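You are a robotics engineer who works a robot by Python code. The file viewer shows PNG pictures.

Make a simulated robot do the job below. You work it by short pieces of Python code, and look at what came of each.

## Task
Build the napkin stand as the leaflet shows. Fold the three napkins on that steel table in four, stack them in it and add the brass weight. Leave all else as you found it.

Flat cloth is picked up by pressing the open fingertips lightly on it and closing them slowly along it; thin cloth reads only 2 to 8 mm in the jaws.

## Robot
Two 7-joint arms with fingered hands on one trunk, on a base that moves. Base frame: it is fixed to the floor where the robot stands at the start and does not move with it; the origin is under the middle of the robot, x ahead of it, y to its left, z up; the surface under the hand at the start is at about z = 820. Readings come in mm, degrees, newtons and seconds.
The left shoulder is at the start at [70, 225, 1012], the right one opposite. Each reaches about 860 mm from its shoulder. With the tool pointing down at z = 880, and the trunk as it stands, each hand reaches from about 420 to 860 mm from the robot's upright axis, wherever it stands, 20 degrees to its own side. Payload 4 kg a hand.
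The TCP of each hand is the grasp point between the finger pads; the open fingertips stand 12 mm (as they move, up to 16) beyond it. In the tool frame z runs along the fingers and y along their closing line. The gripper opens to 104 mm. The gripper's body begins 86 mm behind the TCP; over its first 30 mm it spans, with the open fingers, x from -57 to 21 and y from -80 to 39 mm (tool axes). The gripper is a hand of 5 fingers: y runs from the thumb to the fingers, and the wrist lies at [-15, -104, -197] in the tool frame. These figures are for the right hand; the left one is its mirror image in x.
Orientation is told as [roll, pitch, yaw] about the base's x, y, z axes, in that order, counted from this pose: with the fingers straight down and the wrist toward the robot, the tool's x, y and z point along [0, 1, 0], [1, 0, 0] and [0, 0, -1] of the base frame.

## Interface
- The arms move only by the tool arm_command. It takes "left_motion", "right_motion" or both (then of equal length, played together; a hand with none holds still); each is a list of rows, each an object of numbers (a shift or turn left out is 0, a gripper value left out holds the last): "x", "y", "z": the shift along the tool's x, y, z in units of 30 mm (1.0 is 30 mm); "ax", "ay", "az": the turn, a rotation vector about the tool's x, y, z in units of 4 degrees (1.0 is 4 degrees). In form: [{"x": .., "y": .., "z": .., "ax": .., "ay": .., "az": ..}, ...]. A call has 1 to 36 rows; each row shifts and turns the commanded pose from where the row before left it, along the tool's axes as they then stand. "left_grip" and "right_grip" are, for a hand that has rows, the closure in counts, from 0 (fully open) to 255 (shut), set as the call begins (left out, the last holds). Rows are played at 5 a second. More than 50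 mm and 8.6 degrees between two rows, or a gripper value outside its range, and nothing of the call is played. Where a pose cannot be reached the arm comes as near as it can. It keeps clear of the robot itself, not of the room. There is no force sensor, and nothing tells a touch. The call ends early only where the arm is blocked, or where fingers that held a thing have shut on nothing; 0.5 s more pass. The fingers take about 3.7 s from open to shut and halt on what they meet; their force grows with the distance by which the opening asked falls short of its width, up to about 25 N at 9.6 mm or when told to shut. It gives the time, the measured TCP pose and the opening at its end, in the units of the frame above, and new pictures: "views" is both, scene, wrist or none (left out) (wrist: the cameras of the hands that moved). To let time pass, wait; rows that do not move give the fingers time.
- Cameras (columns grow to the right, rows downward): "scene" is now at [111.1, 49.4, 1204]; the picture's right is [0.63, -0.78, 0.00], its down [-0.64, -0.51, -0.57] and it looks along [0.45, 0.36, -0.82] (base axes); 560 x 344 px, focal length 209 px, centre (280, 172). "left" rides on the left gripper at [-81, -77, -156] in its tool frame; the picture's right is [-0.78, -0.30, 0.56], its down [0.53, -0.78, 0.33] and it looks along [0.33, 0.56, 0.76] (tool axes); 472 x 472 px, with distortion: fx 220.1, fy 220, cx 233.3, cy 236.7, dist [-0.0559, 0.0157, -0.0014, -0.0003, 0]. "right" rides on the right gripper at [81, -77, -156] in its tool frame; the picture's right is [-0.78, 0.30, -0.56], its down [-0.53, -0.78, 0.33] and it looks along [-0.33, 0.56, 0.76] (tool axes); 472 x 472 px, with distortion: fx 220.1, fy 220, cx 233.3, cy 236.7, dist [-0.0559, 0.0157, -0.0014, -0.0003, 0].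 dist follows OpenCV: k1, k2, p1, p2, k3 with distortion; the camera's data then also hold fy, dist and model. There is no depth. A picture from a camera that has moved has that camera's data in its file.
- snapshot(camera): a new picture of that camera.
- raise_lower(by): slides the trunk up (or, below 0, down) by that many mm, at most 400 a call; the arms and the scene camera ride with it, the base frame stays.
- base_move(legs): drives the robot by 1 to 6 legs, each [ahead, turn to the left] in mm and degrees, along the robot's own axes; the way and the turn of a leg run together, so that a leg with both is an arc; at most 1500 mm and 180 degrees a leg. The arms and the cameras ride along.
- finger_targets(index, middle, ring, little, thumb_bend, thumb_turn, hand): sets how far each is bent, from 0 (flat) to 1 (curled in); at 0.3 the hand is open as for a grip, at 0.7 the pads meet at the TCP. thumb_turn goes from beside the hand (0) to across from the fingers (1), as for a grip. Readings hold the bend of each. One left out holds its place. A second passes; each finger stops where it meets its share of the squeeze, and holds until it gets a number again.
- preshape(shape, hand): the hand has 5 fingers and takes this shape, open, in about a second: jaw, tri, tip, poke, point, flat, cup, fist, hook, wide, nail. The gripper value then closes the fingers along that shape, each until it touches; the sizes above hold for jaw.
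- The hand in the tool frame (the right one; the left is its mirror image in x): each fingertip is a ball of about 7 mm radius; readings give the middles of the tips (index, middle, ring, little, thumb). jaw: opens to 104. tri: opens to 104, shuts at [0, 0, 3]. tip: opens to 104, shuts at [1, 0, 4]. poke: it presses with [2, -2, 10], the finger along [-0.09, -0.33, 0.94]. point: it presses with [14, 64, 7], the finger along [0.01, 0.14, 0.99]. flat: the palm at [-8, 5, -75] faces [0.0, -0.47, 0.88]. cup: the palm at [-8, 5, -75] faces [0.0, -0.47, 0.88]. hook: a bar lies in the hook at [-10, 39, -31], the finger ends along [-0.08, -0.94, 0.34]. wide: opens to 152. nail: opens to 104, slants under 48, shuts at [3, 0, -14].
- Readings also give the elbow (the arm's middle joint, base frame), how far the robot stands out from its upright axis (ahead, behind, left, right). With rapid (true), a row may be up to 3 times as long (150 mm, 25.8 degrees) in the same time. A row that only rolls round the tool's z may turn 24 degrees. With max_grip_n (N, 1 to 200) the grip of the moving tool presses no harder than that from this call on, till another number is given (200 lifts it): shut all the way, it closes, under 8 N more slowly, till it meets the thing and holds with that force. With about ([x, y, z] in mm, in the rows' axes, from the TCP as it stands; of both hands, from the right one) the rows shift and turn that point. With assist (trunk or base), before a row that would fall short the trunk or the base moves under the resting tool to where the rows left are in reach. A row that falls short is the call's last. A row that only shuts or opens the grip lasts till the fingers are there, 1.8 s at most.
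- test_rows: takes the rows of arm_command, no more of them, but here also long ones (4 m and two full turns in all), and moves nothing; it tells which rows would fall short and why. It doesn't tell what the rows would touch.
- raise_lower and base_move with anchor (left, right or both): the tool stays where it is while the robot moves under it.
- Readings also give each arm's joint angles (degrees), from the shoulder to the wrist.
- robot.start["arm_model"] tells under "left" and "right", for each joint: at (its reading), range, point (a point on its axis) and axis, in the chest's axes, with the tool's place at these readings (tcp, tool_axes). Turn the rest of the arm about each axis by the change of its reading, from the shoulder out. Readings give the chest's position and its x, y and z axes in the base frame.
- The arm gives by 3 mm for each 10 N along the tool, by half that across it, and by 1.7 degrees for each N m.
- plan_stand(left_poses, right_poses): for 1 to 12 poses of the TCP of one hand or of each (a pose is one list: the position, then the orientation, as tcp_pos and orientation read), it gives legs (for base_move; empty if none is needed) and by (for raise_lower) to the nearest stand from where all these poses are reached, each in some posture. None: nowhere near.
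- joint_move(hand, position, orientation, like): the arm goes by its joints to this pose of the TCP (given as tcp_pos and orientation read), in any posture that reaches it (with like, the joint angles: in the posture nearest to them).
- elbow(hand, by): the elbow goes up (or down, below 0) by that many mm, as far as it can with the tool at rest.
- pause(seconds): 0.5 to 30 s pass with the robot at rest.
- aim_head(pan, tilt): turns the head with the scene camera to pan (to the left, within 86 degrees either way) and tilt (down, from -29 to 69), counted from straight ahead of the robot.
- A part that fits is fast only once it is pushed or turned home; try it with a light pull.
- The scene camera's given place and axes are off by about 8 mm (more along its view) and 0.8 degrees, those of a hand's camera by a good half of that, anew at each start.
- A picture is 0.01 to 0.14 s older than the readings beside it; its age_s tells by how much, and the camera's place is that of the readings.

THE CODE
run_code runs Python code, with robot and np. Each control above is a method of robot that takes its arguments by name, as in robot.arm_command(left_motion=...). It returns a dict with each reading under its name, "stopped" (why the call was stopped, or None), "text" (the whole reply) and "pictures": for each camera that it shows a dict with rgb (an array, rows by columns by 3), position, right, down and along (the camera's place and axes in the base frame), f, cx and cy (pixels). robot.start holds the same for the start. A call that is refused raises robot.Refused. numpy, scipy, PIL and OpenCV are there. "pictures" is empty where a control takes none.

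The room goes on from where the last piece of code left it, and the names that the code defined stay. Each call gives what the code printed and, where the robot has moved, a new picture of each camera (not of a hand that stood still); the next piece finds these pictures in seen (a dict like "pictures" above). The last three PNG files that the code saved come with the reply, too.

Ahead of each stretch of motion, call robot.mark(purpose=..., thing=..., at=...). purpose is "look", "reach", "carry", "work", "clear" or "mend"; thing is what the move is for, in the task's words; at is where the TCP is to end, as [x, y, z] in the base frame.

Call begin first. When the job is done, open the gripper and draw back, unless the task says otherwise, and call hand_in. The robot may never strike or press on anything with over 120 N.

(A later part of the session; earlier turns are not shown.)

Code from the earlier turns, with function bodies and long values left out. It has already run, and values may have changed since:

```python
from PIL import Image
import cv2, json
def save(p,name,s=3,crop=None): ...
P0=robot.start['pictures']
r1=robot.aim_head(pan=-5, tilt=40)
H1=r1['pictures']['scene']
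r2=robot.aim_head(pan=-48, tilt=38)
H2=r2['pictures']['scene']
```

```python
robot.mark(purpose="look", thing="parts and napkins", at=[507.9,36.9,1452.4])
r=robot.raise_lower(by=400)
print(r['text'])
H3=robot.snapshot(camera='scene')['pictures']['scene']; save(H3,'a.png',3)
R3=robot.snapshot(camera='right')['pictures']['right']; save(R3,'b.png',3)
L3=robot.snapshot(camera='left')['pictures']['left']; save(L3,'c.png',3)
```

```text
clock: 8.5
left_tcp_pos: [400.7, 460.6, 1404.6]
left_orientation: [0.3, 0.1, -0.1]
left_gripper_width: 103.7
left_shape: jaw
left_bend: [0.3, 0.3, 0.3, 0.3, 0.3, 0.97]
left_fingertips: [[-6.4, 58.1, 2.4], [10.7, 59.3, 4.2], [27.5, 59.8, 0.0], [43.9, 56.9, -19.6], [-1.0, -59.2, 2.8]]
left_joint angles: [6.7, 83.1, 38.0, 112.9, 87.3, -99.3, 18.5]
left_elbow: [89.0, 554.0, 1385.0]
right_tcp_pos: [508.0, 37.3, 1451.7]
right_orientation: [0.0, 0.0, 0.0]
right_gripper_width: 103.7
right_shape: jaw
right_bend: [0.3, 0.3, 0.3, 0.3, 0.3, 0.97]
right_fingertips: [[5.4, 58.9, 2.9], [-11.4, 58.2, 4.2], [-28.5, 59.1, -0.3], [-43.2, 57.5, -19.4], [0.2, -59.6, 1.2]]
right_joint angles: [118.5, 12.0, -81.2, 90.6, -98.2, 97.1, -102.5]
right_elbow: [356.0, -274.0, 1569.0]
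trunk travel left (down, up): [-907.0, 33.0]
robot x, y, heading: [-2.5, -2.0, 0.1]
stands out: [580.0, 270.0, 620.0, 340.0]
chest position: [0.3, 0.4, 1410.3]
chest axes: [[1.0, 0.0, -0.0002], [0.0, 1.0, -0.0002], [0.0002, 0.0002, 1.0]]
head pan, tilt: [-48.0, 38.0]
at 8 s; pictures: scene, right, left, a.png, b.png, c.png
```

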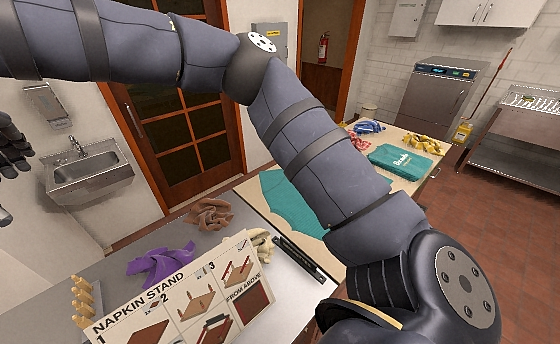

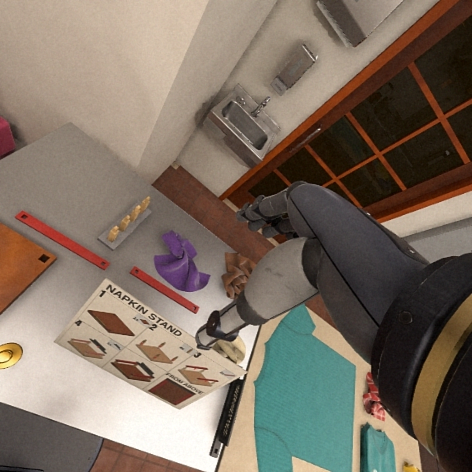

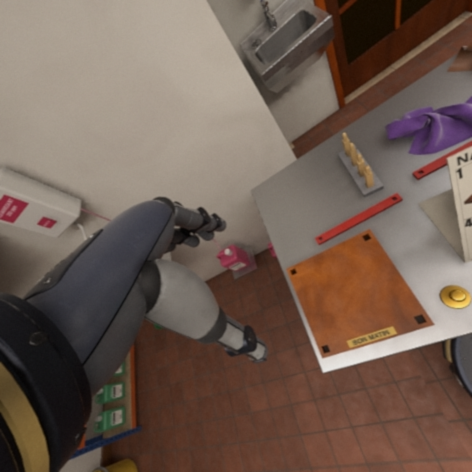

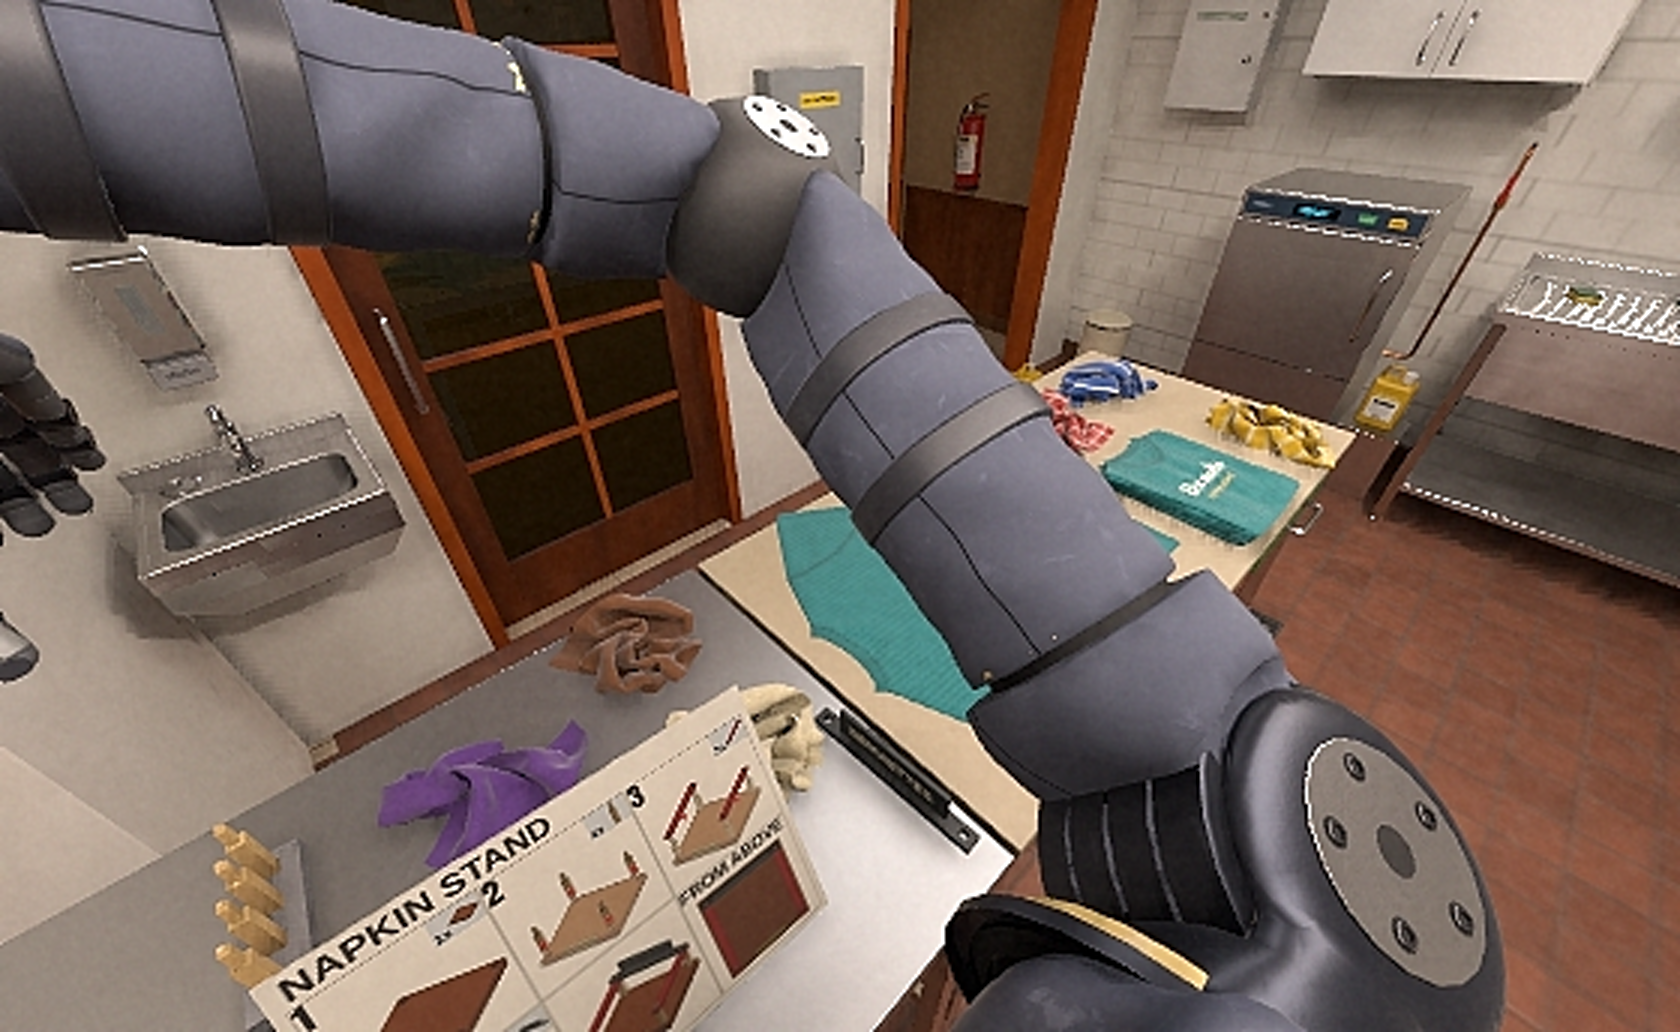

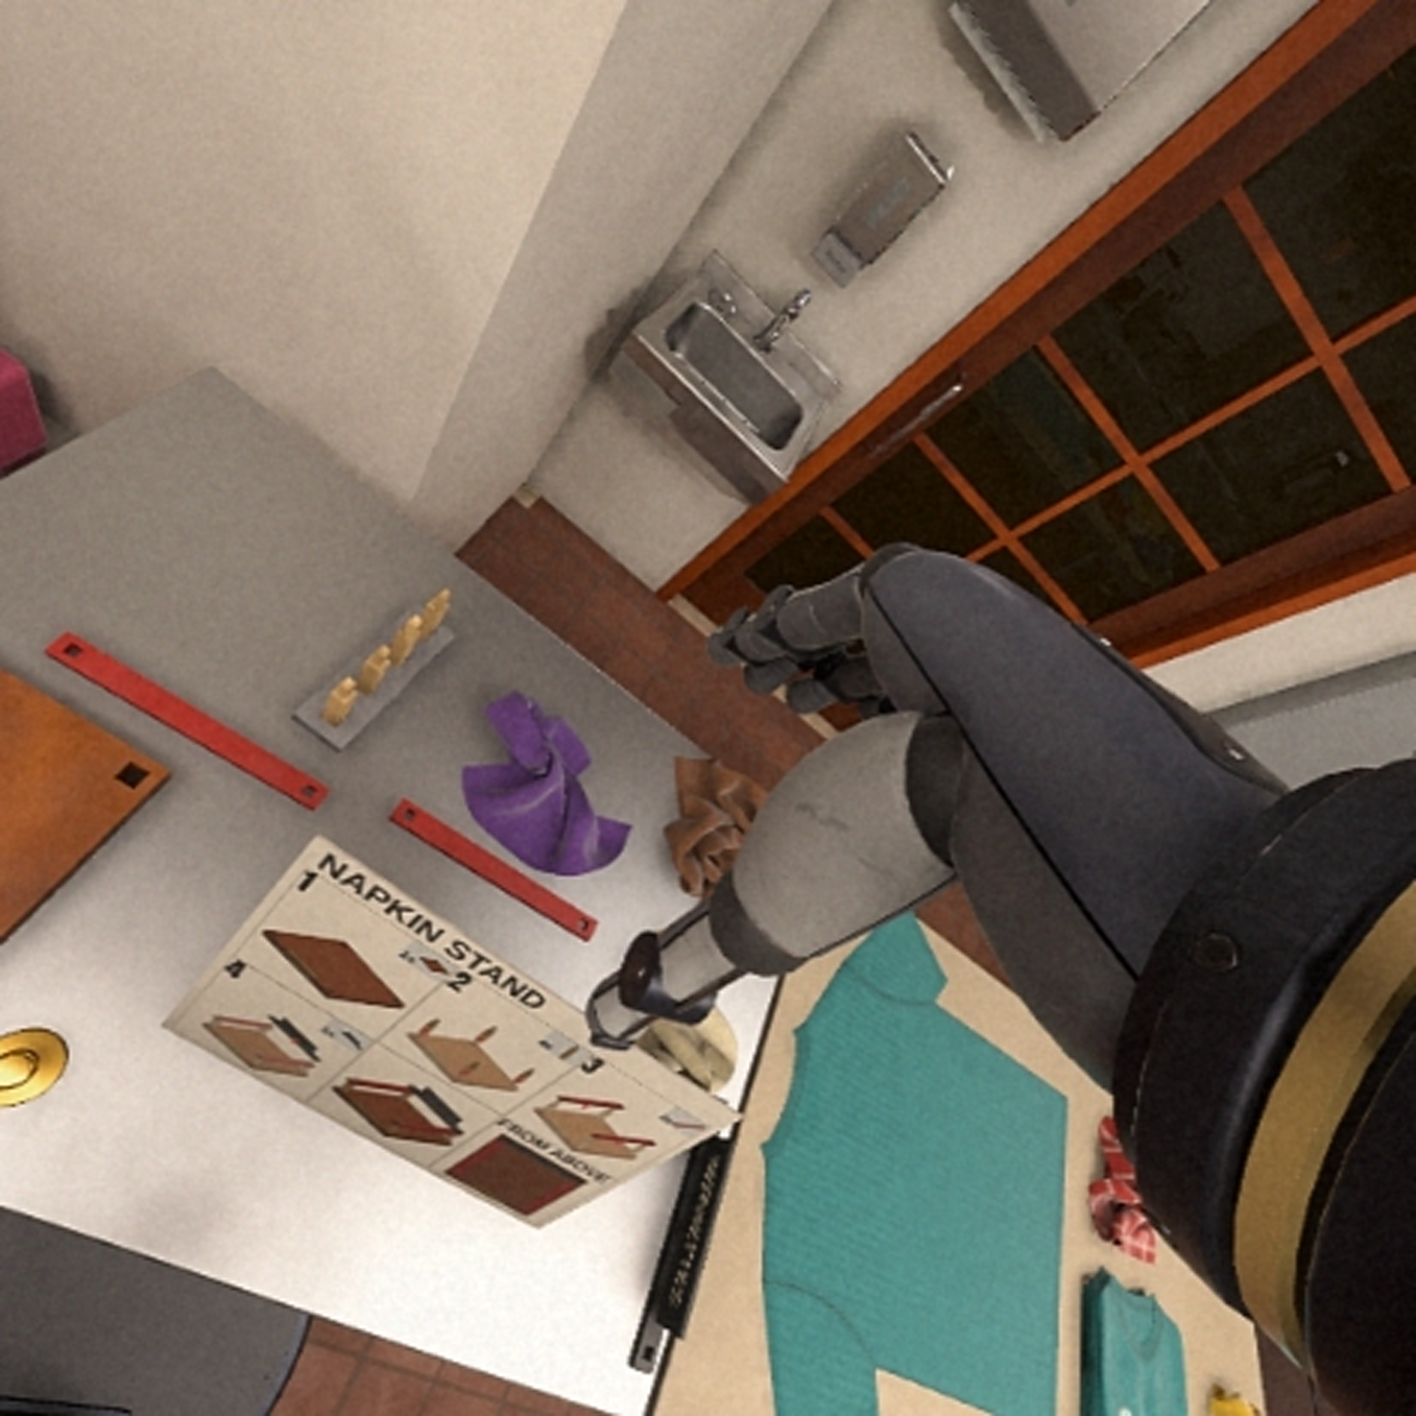

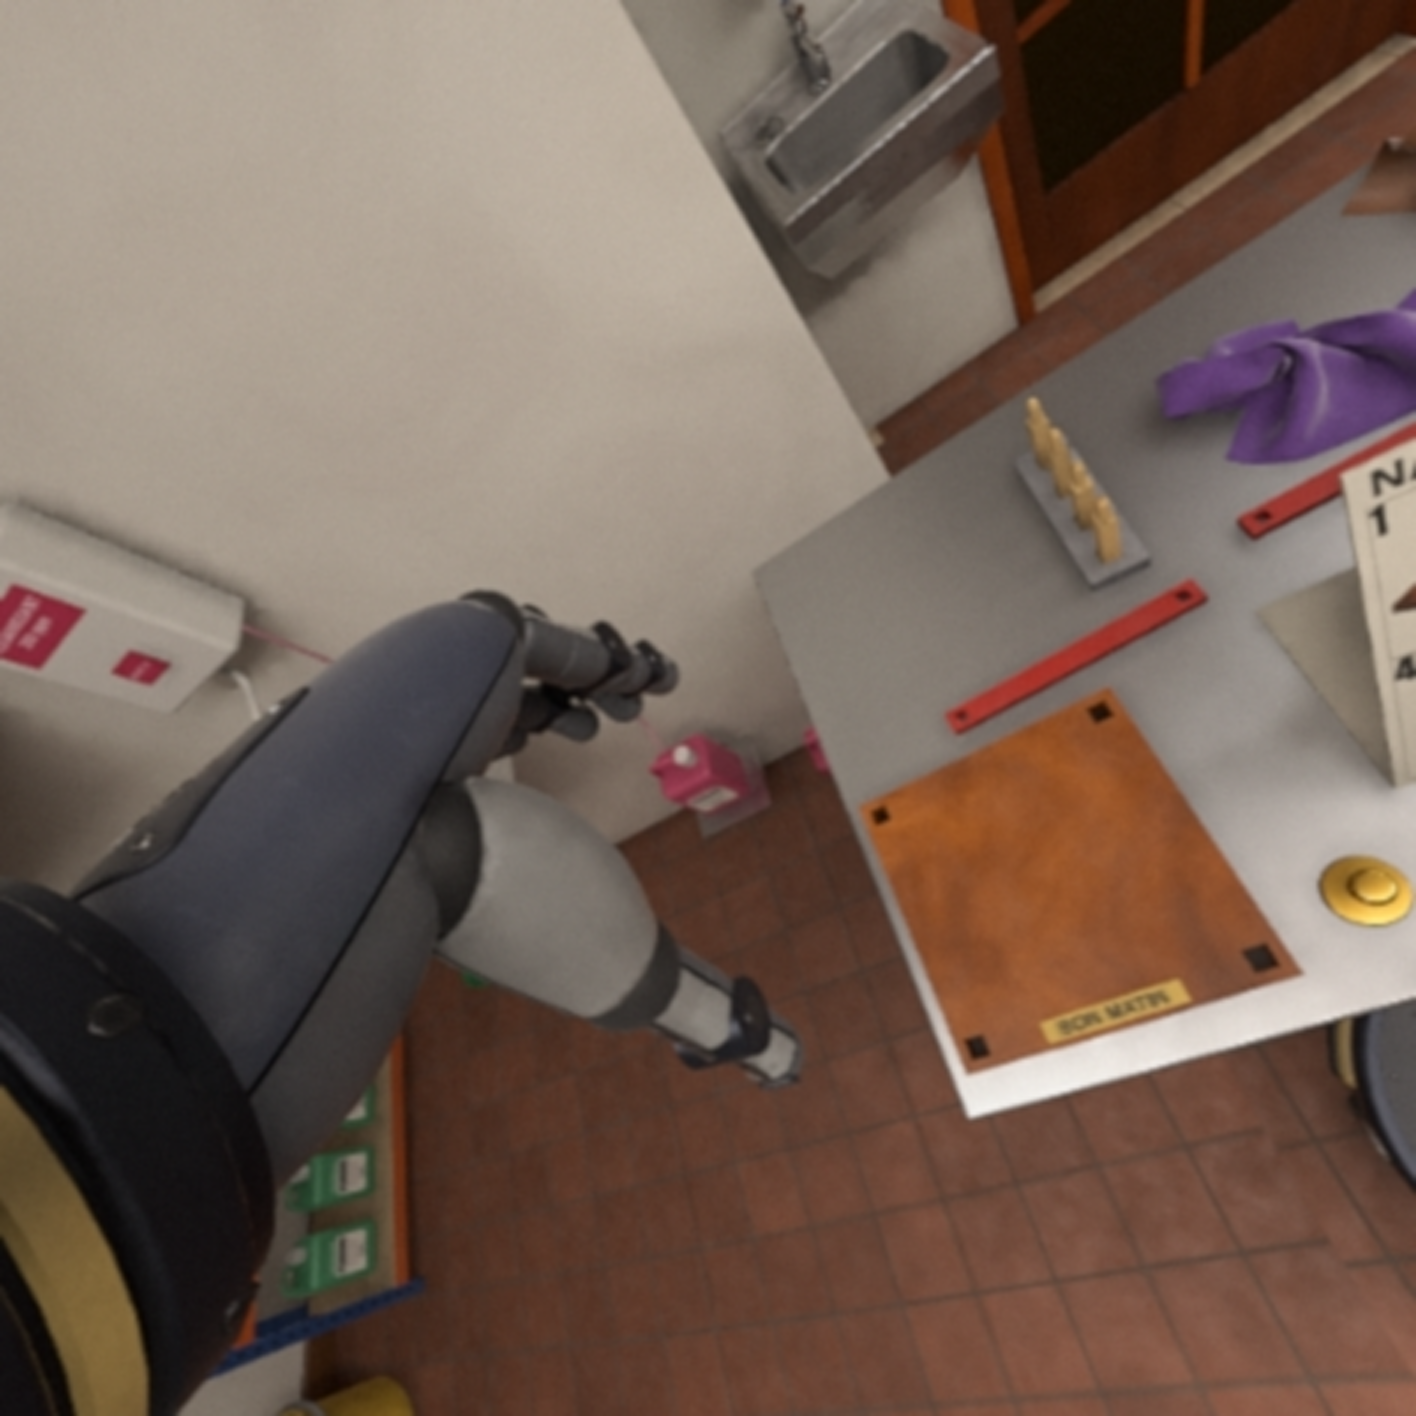

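```python
robot.mark(purpose="look", thing="steel table", at=[508,37,1452])
r=robot.aim_head(pan=3, tilt=57)
H4=r['pictures']['scene']; save(H4,'a.png',3)
print({k:v for k,v in H4.items() if k!='rgb'})

def proj(p,X):
    X=np.atleast_2d(np.array(X,float))-p['position']
    x=X@p['right']; y=X@p['down']; z=X@p['along']
    a=x/z;b=y/z
    if 'dist' in p and p.get('dist') is not None:
        k1,k2,p1,p2,k3=p['dist']; r2=a*a+b*b
        rad=1+k1*r2+k2*r2**2+k3*r2**3
        a,b=a*rad+2*p1*a*b+p2*(r2+2*a*a), b*rad+p1*(r2+2*b*b)+2*p2*a*b
    return np.stack([p['cx']+p['f']*a,p['cy']+p.get('fy',p['f'])*b],-1)
def ray(p,uv):
    uv=np.atleast_2d(np.array(uv,float))
    a=(uv[:,0]-p['cx'])/p['f']; b=(uv[:,1]-p['cy'])/p.get('fy',p['f'])
    if 'dist' in p and p.get('dist') is not None:
        k1,k2,p1,p2,k3=p['dist']; a0,b0=a.copy(),b.copy()
        for i in range(20):
            r2=a*a+b*b; rad=1+k1*r2+k2*r2**2+k3*r2**3
            a,b=(a0-2*p1*a*b-p2*(r2+2*a*a))/rad,(b0-p1*(r2+2*b*b)-2*p2*a*b)/rad
    d=a[:,None]*p['right']+b[:,None]*p['down']+p['along']
    return d/np.linalg.norm(d,axis=1)[:,None]
def onz(p,uv,z):
    d=ray(p,uv); t=(z-p['position'][2])/d[:,2]
    return p['position']+d*t[:,None]
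def tri(obs):
    A=np.zeros((3,3));b=np.zeros(3)
    for p,uv in obs:
        d=ray(p,uv)[0]; M=np.eye(3)-np.outer(d,d); A+=M; b+=M@p['position']
    X=np.linalg.solve(A,b)
    return X,[np.round(proj(p,X)[0]-uv,2) for p,uv in obs]
def ortho(p,z,xr,yr,s=1.0,grid=50,name=None):
    # top view: up = +x, left = +y ; s px per mm
    xs=np.arange(xr[1],xr[0],-1/s); ys=np.arange(yr[1],yr[0],-1/s)
    XX,YY=np.meshgrid(xs,ys,indexing='ij')
    Pw=np.stack([XX.ravel(),YY.ravel(),np.full(XX.size,z)],-1)
    uv=proj(p,Pw).astype(np.float32)
    zz=(Pw-p['position'])@p['along']; uv[zz<20]=-10
    uv=uv.reshape(len(xs),len(ys),2)
    im=cv2.remap(p['rgb'],uv[...,0],uv[...,1],cv2.INTER_CUBIC)
    raw=im.copy()
    if grid:
        ov=im.copy()
        for x in np.arange(np.ceil(xr[0]/grid)*grid,xr[1],grid):
            v=int(round((xr[1]-x)*s)); cv2.line(ov,(0,v),(im.shape[1],v),(0,255,255),1)
        for y in np.arange(np.ceil(yr[0]/grid)*grid,yr[1],grid):
            u=int(round((yr[1]-y)*s)); cv2.line(ov,(u,0),(u,im.shape[0]),(0,255,255),1)
        im=cv2.addWeighted(im,0.72,ov,0.28,0)
        for x in np.arange(np.ceil(xr[0]/grid)*grid,xr[1],grid):
            v=int(round((xr[1]-x)*s)); cv2.putText(im,'%d'%x,(2,v-2),0,0.42,(255,255,0),1)
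        for y in np.arange(np.ceil(yr[0]/grid)*grid,yr[1],grid):
            u=int(round((yr[1]-y)*s)); cv2.putText(im,'%d'%y,(u+2,12),0,0.42,(255,255,0),1)
    if name: Image.fromarray(im).save(name)
    return raw
_=ortho(H4,820,(200,1150),(-700,750),1.1,name='b.png')
_=ortho(R3,820,(200,1150),(-700,750),1.1,name='c.png')
```

```text
{'position': array([ 125.7,    4.2, 1599.5]), 'right': array([ 5.170e-02, -9.987e-01,  2.000e-04]), 'down': array([-0.8385, -0.0435, -0.5431]), 'along': array([ 0.5424,  0.0279, -0.8397]), 'f': 209.1, 'cx': 280.0, 'cy': 172.0, 'age_s': 0.041}
at 10 s; pictures: scene, a.png, b.png, c.png
```

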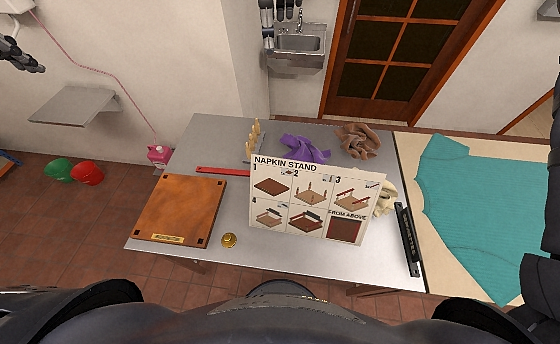

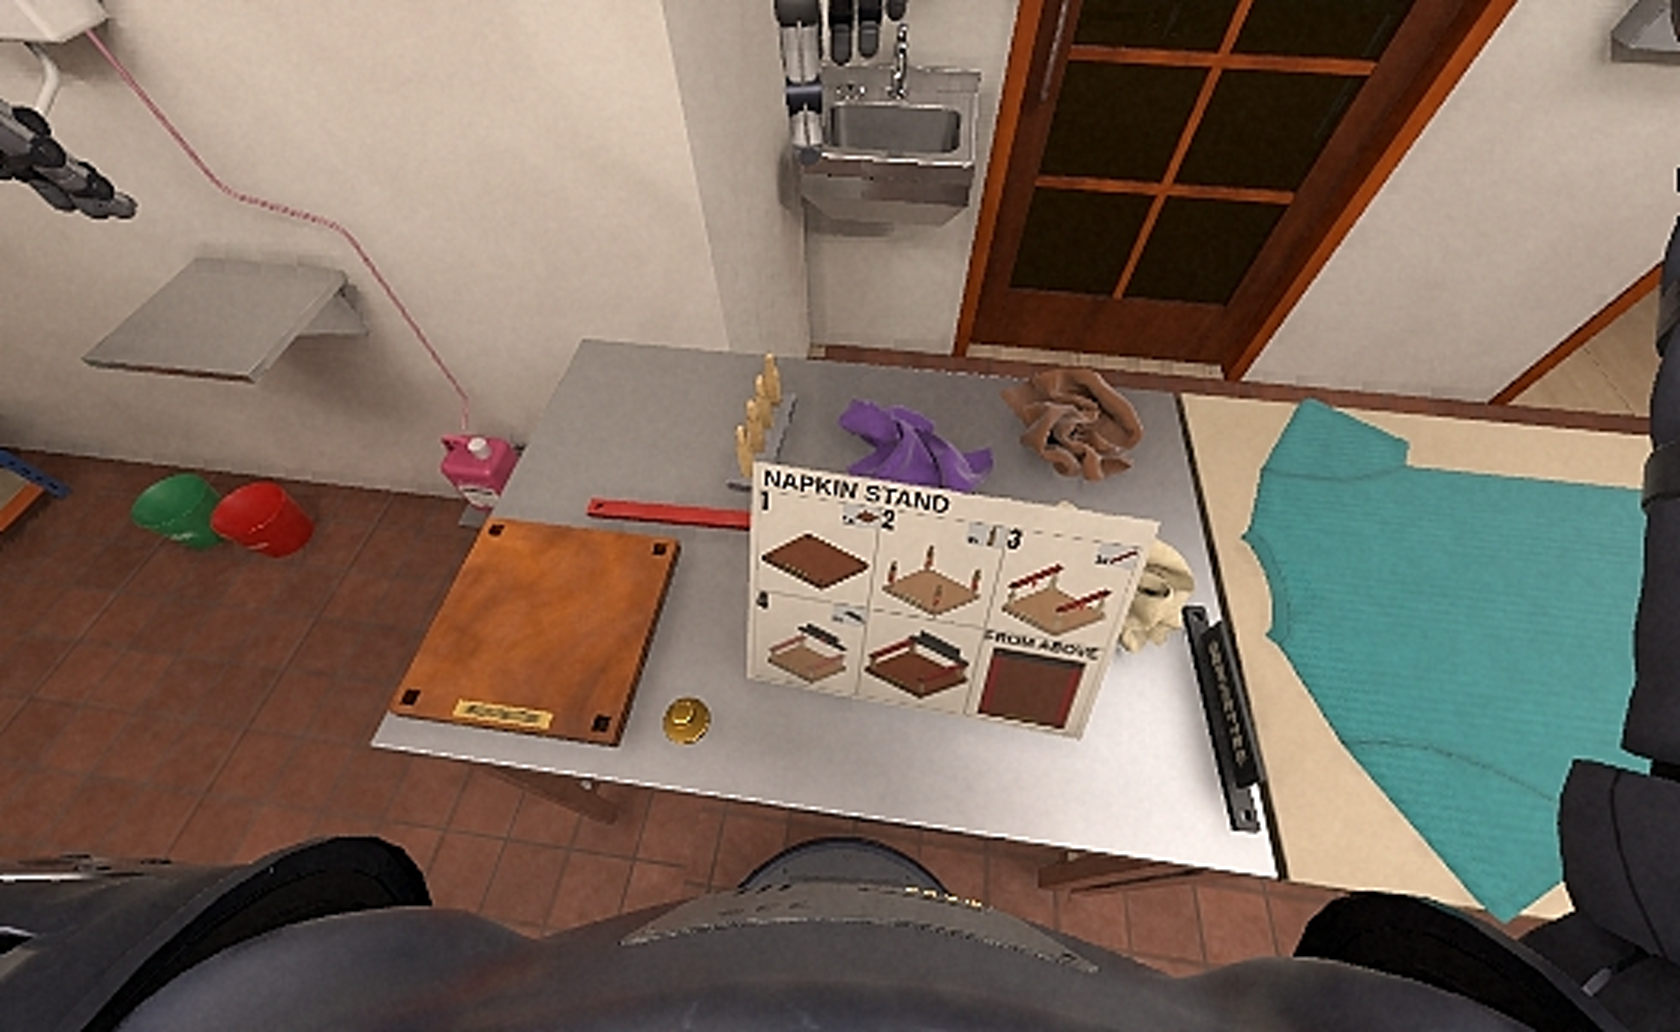

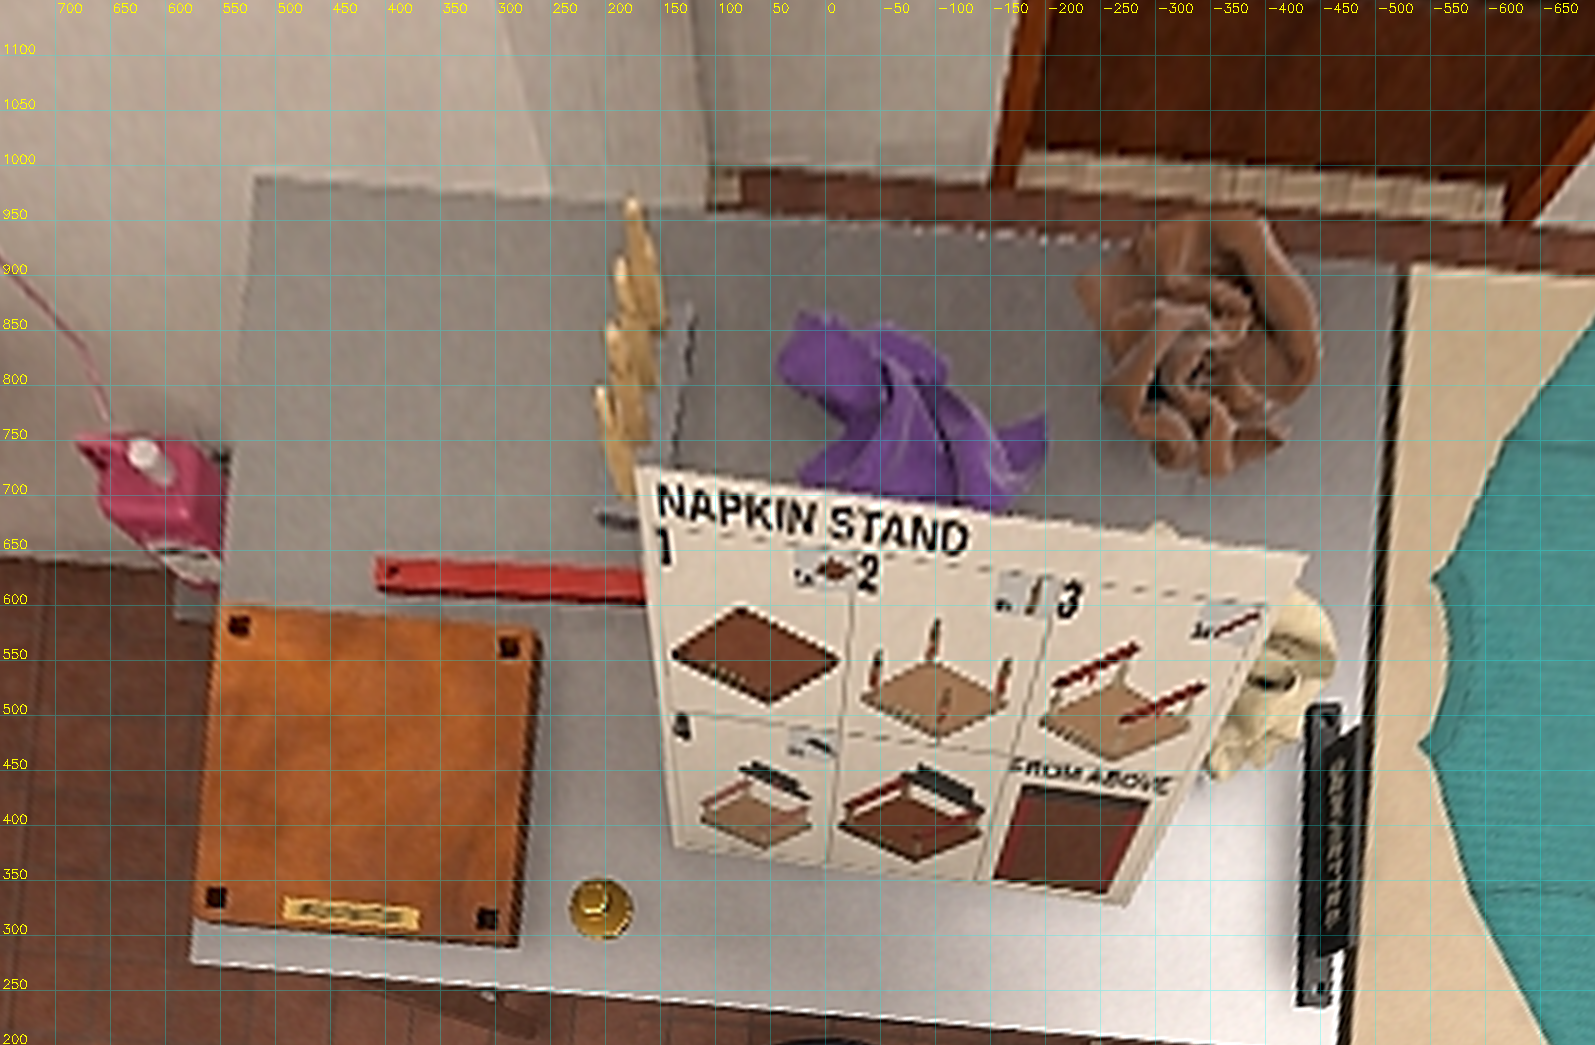

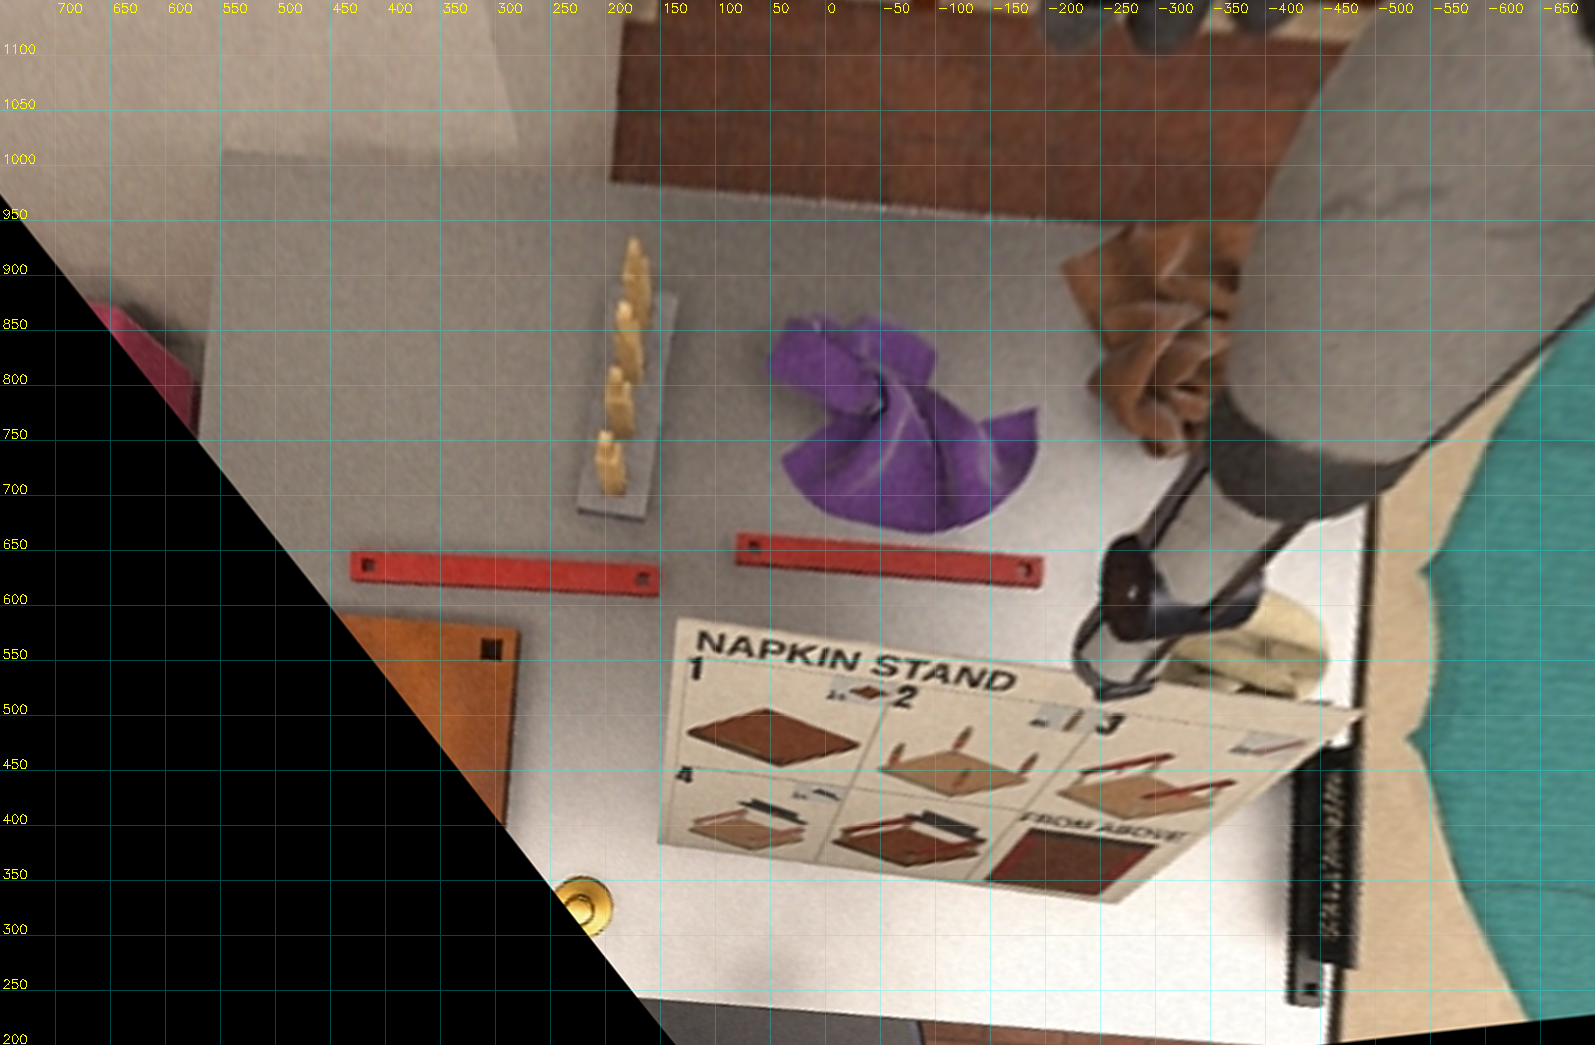

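```python
def zoom(p,name,crop,s=8,step=10):
    x0,y0,x1,y1=crop
    im=(p['rgb'] if isinstance(p,dict) else p)[y0:y1,x0:x1]
    im=cv2.resize(im,None,fx=s,fy=s,interpolation=cv2.INTER_CUBIC)
    ov=im.copy()
    for x in range(int(np.ceil(x0/step)*step),x1,step):
        u=int(round((x-x0+0.5)*s-0.5)); cv2.line(ov,(u,0),(u,im.shape[0]),(0,255,255),1)
    for y in range(int(np.ceil(y0/step)*step),y1,step):
        v=int(round((y-y0+0.5)*s-0.5)); cv2.line(ov,(0,v),(im.shape[1],v),(0,255,255),1)
    im=cv2.addWeighted(im,0.8,ov,0.2,0)
    for x in range(int(np.ceil(x0/step)*step),x1,step):
        u=int(round((x-x0+0.5)*s-0.5)); cv2.putText(im,str(x),(u+2,12),0,0.42,(255,255,0),1)
    for y in range(int(np.ceil(y0/step)*step),y1,step):
        v=int(round((y-y0+0.5)*s-0.5)); cv2.putText(im,str(y),(2,v-2),0,0.42,(255,255,0),1)
    if name: Image.fromarray(im).save(name)
    return im
zoom(P0['left'],'a.png',(250,0,472,200),7)
zoom(P0['right'],'b.png',(0,85,220,235),7)
zoom(L3,'c.png',(240,110,472,385),5)
```

```text
at 10 s; pictures: a.png, b.png, c.png
```

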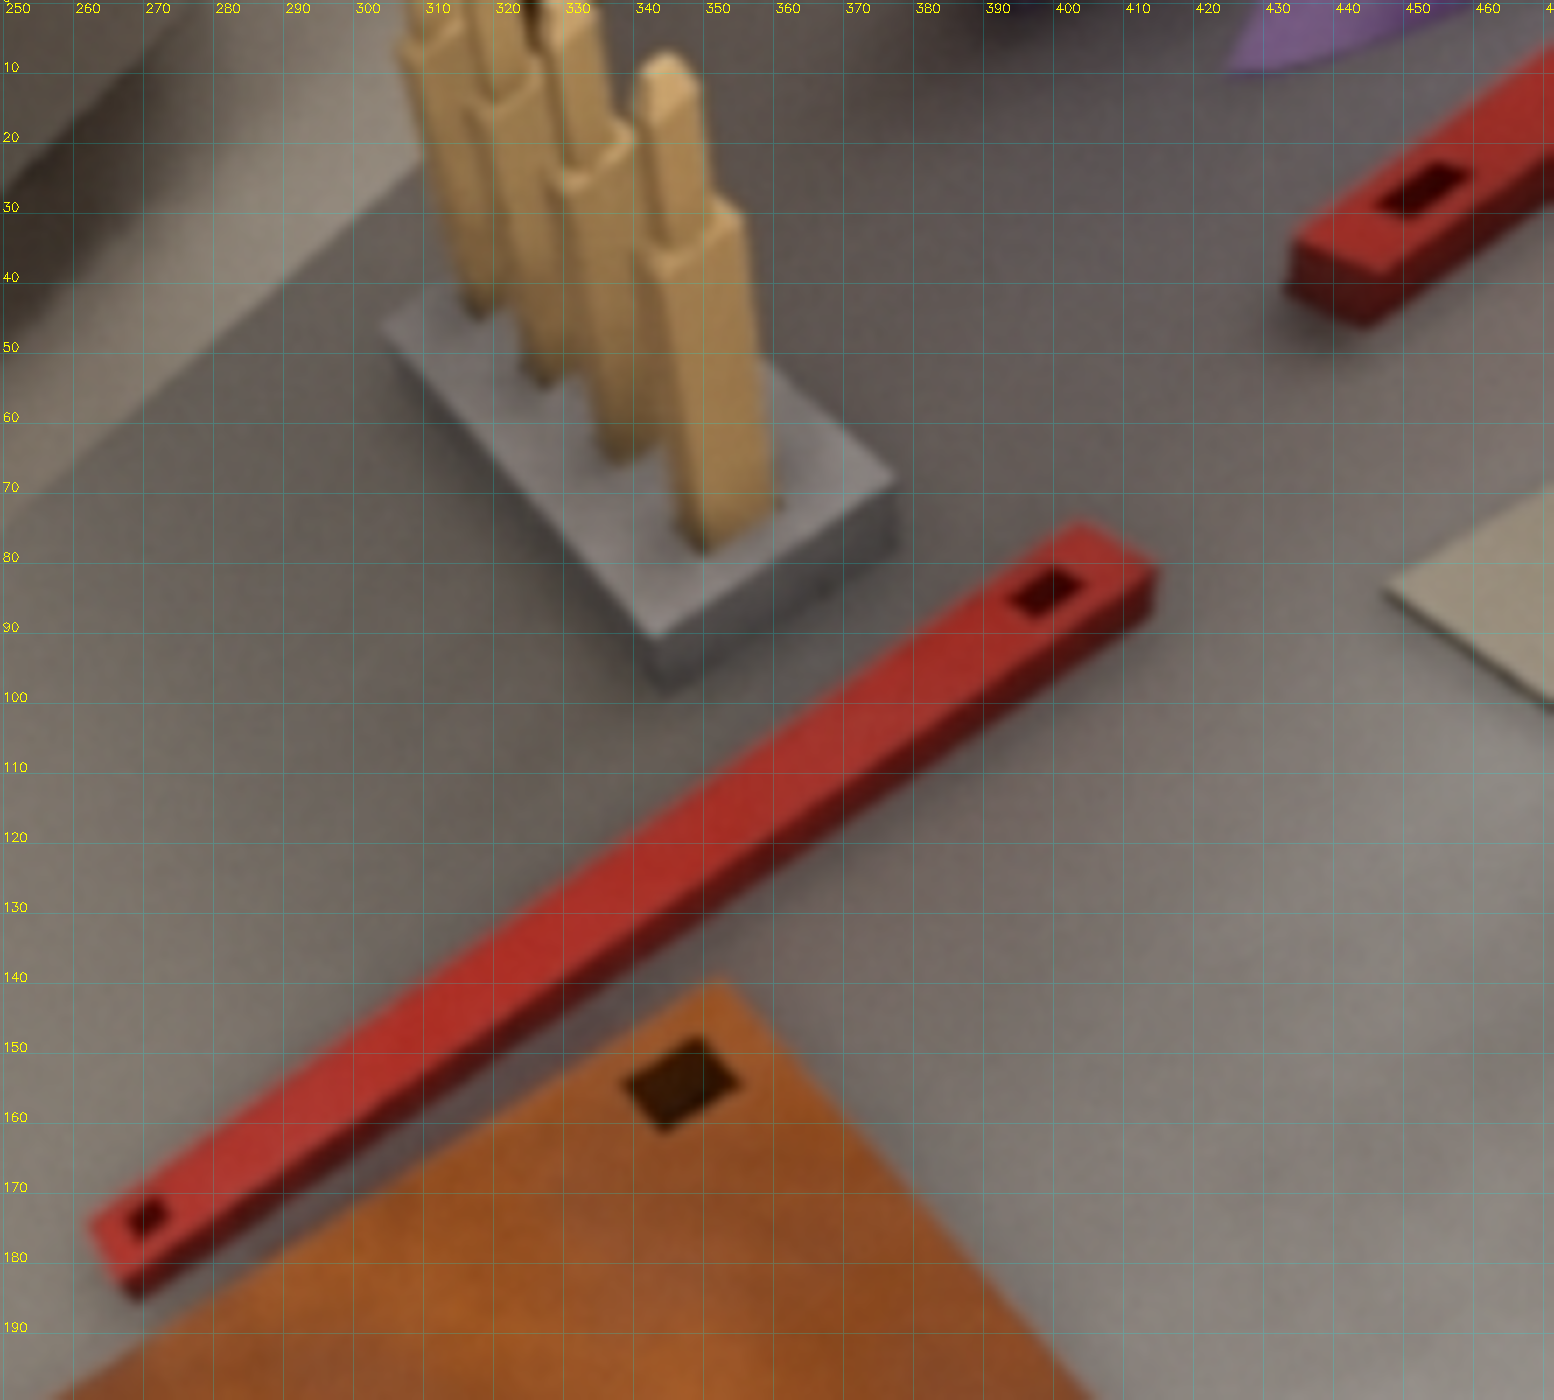

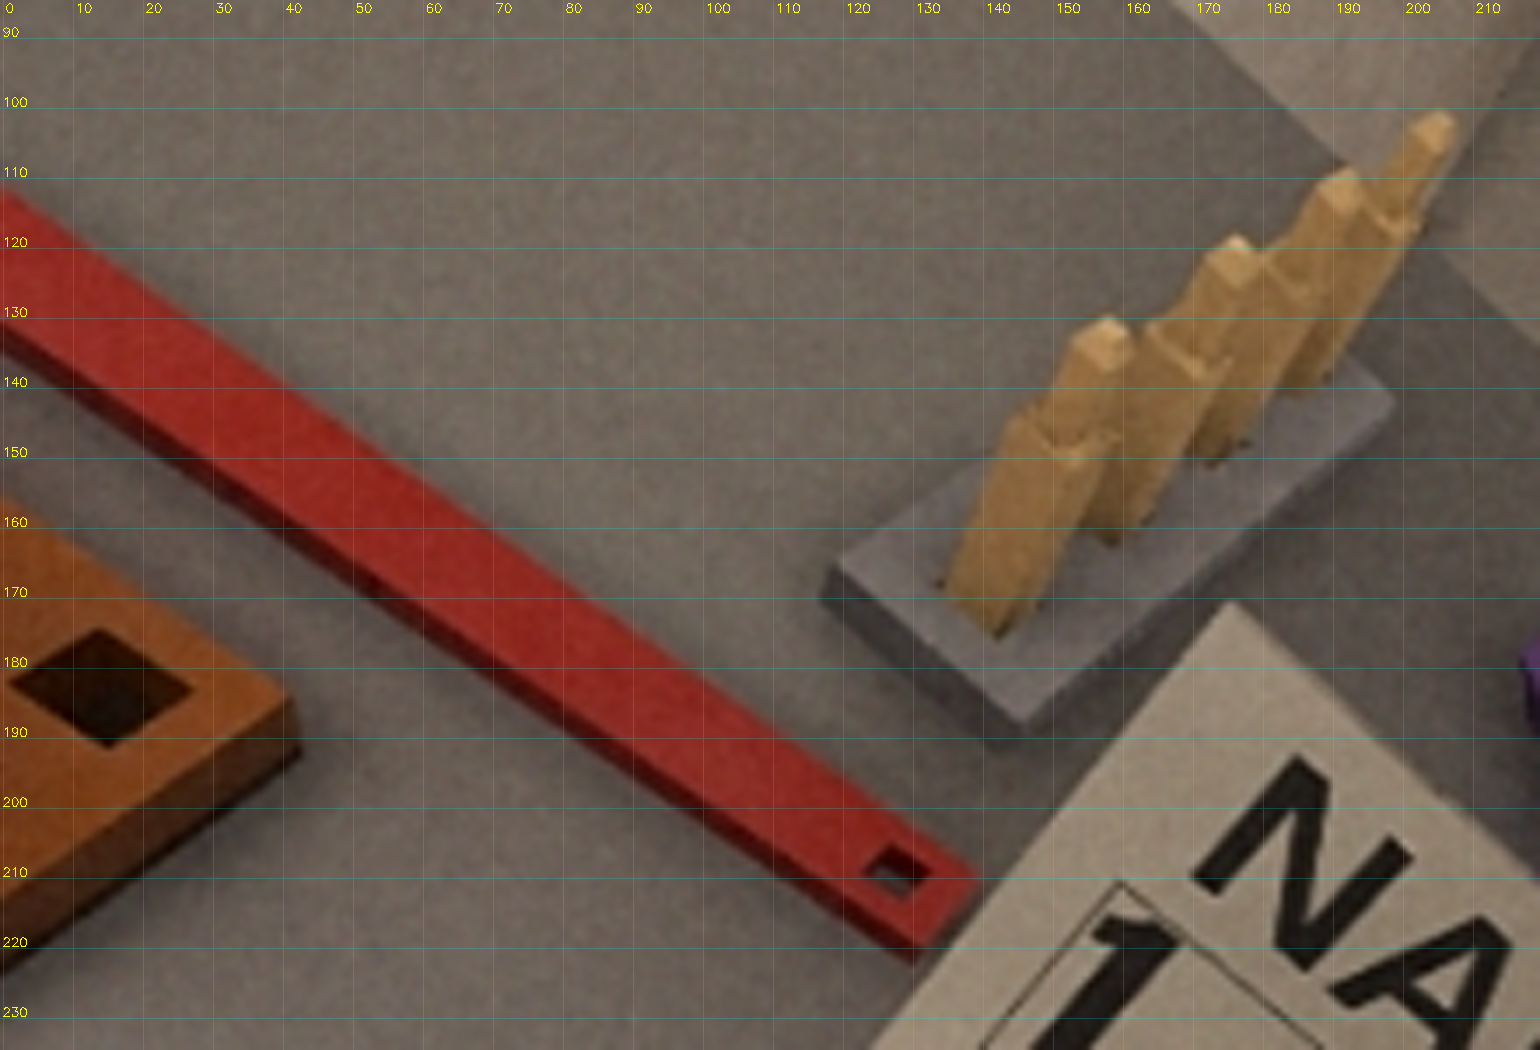

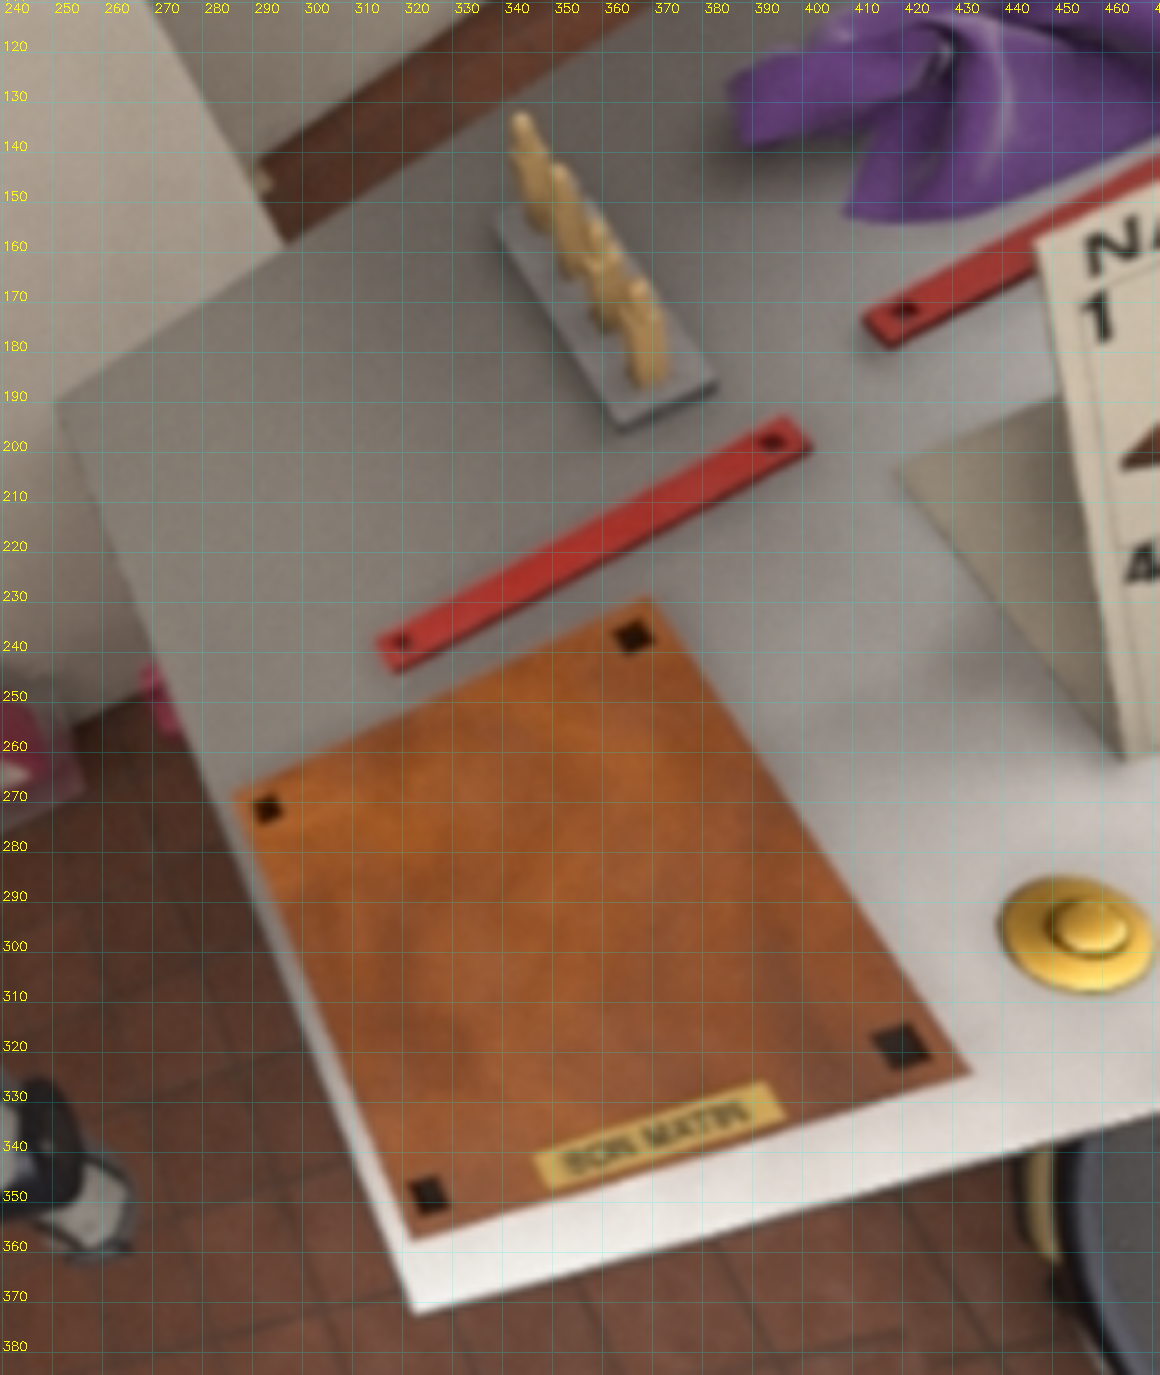

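```python
zoom(R3,'a.png',(0,110,260,472),4)
zoom(H4,'b.png',(115,105,435,300),5)
zoom(P0['scene'],'c.png',(160,20,430,220),6)
```

```text
at 10 s; pictures: a.png, b.png, c.png
```

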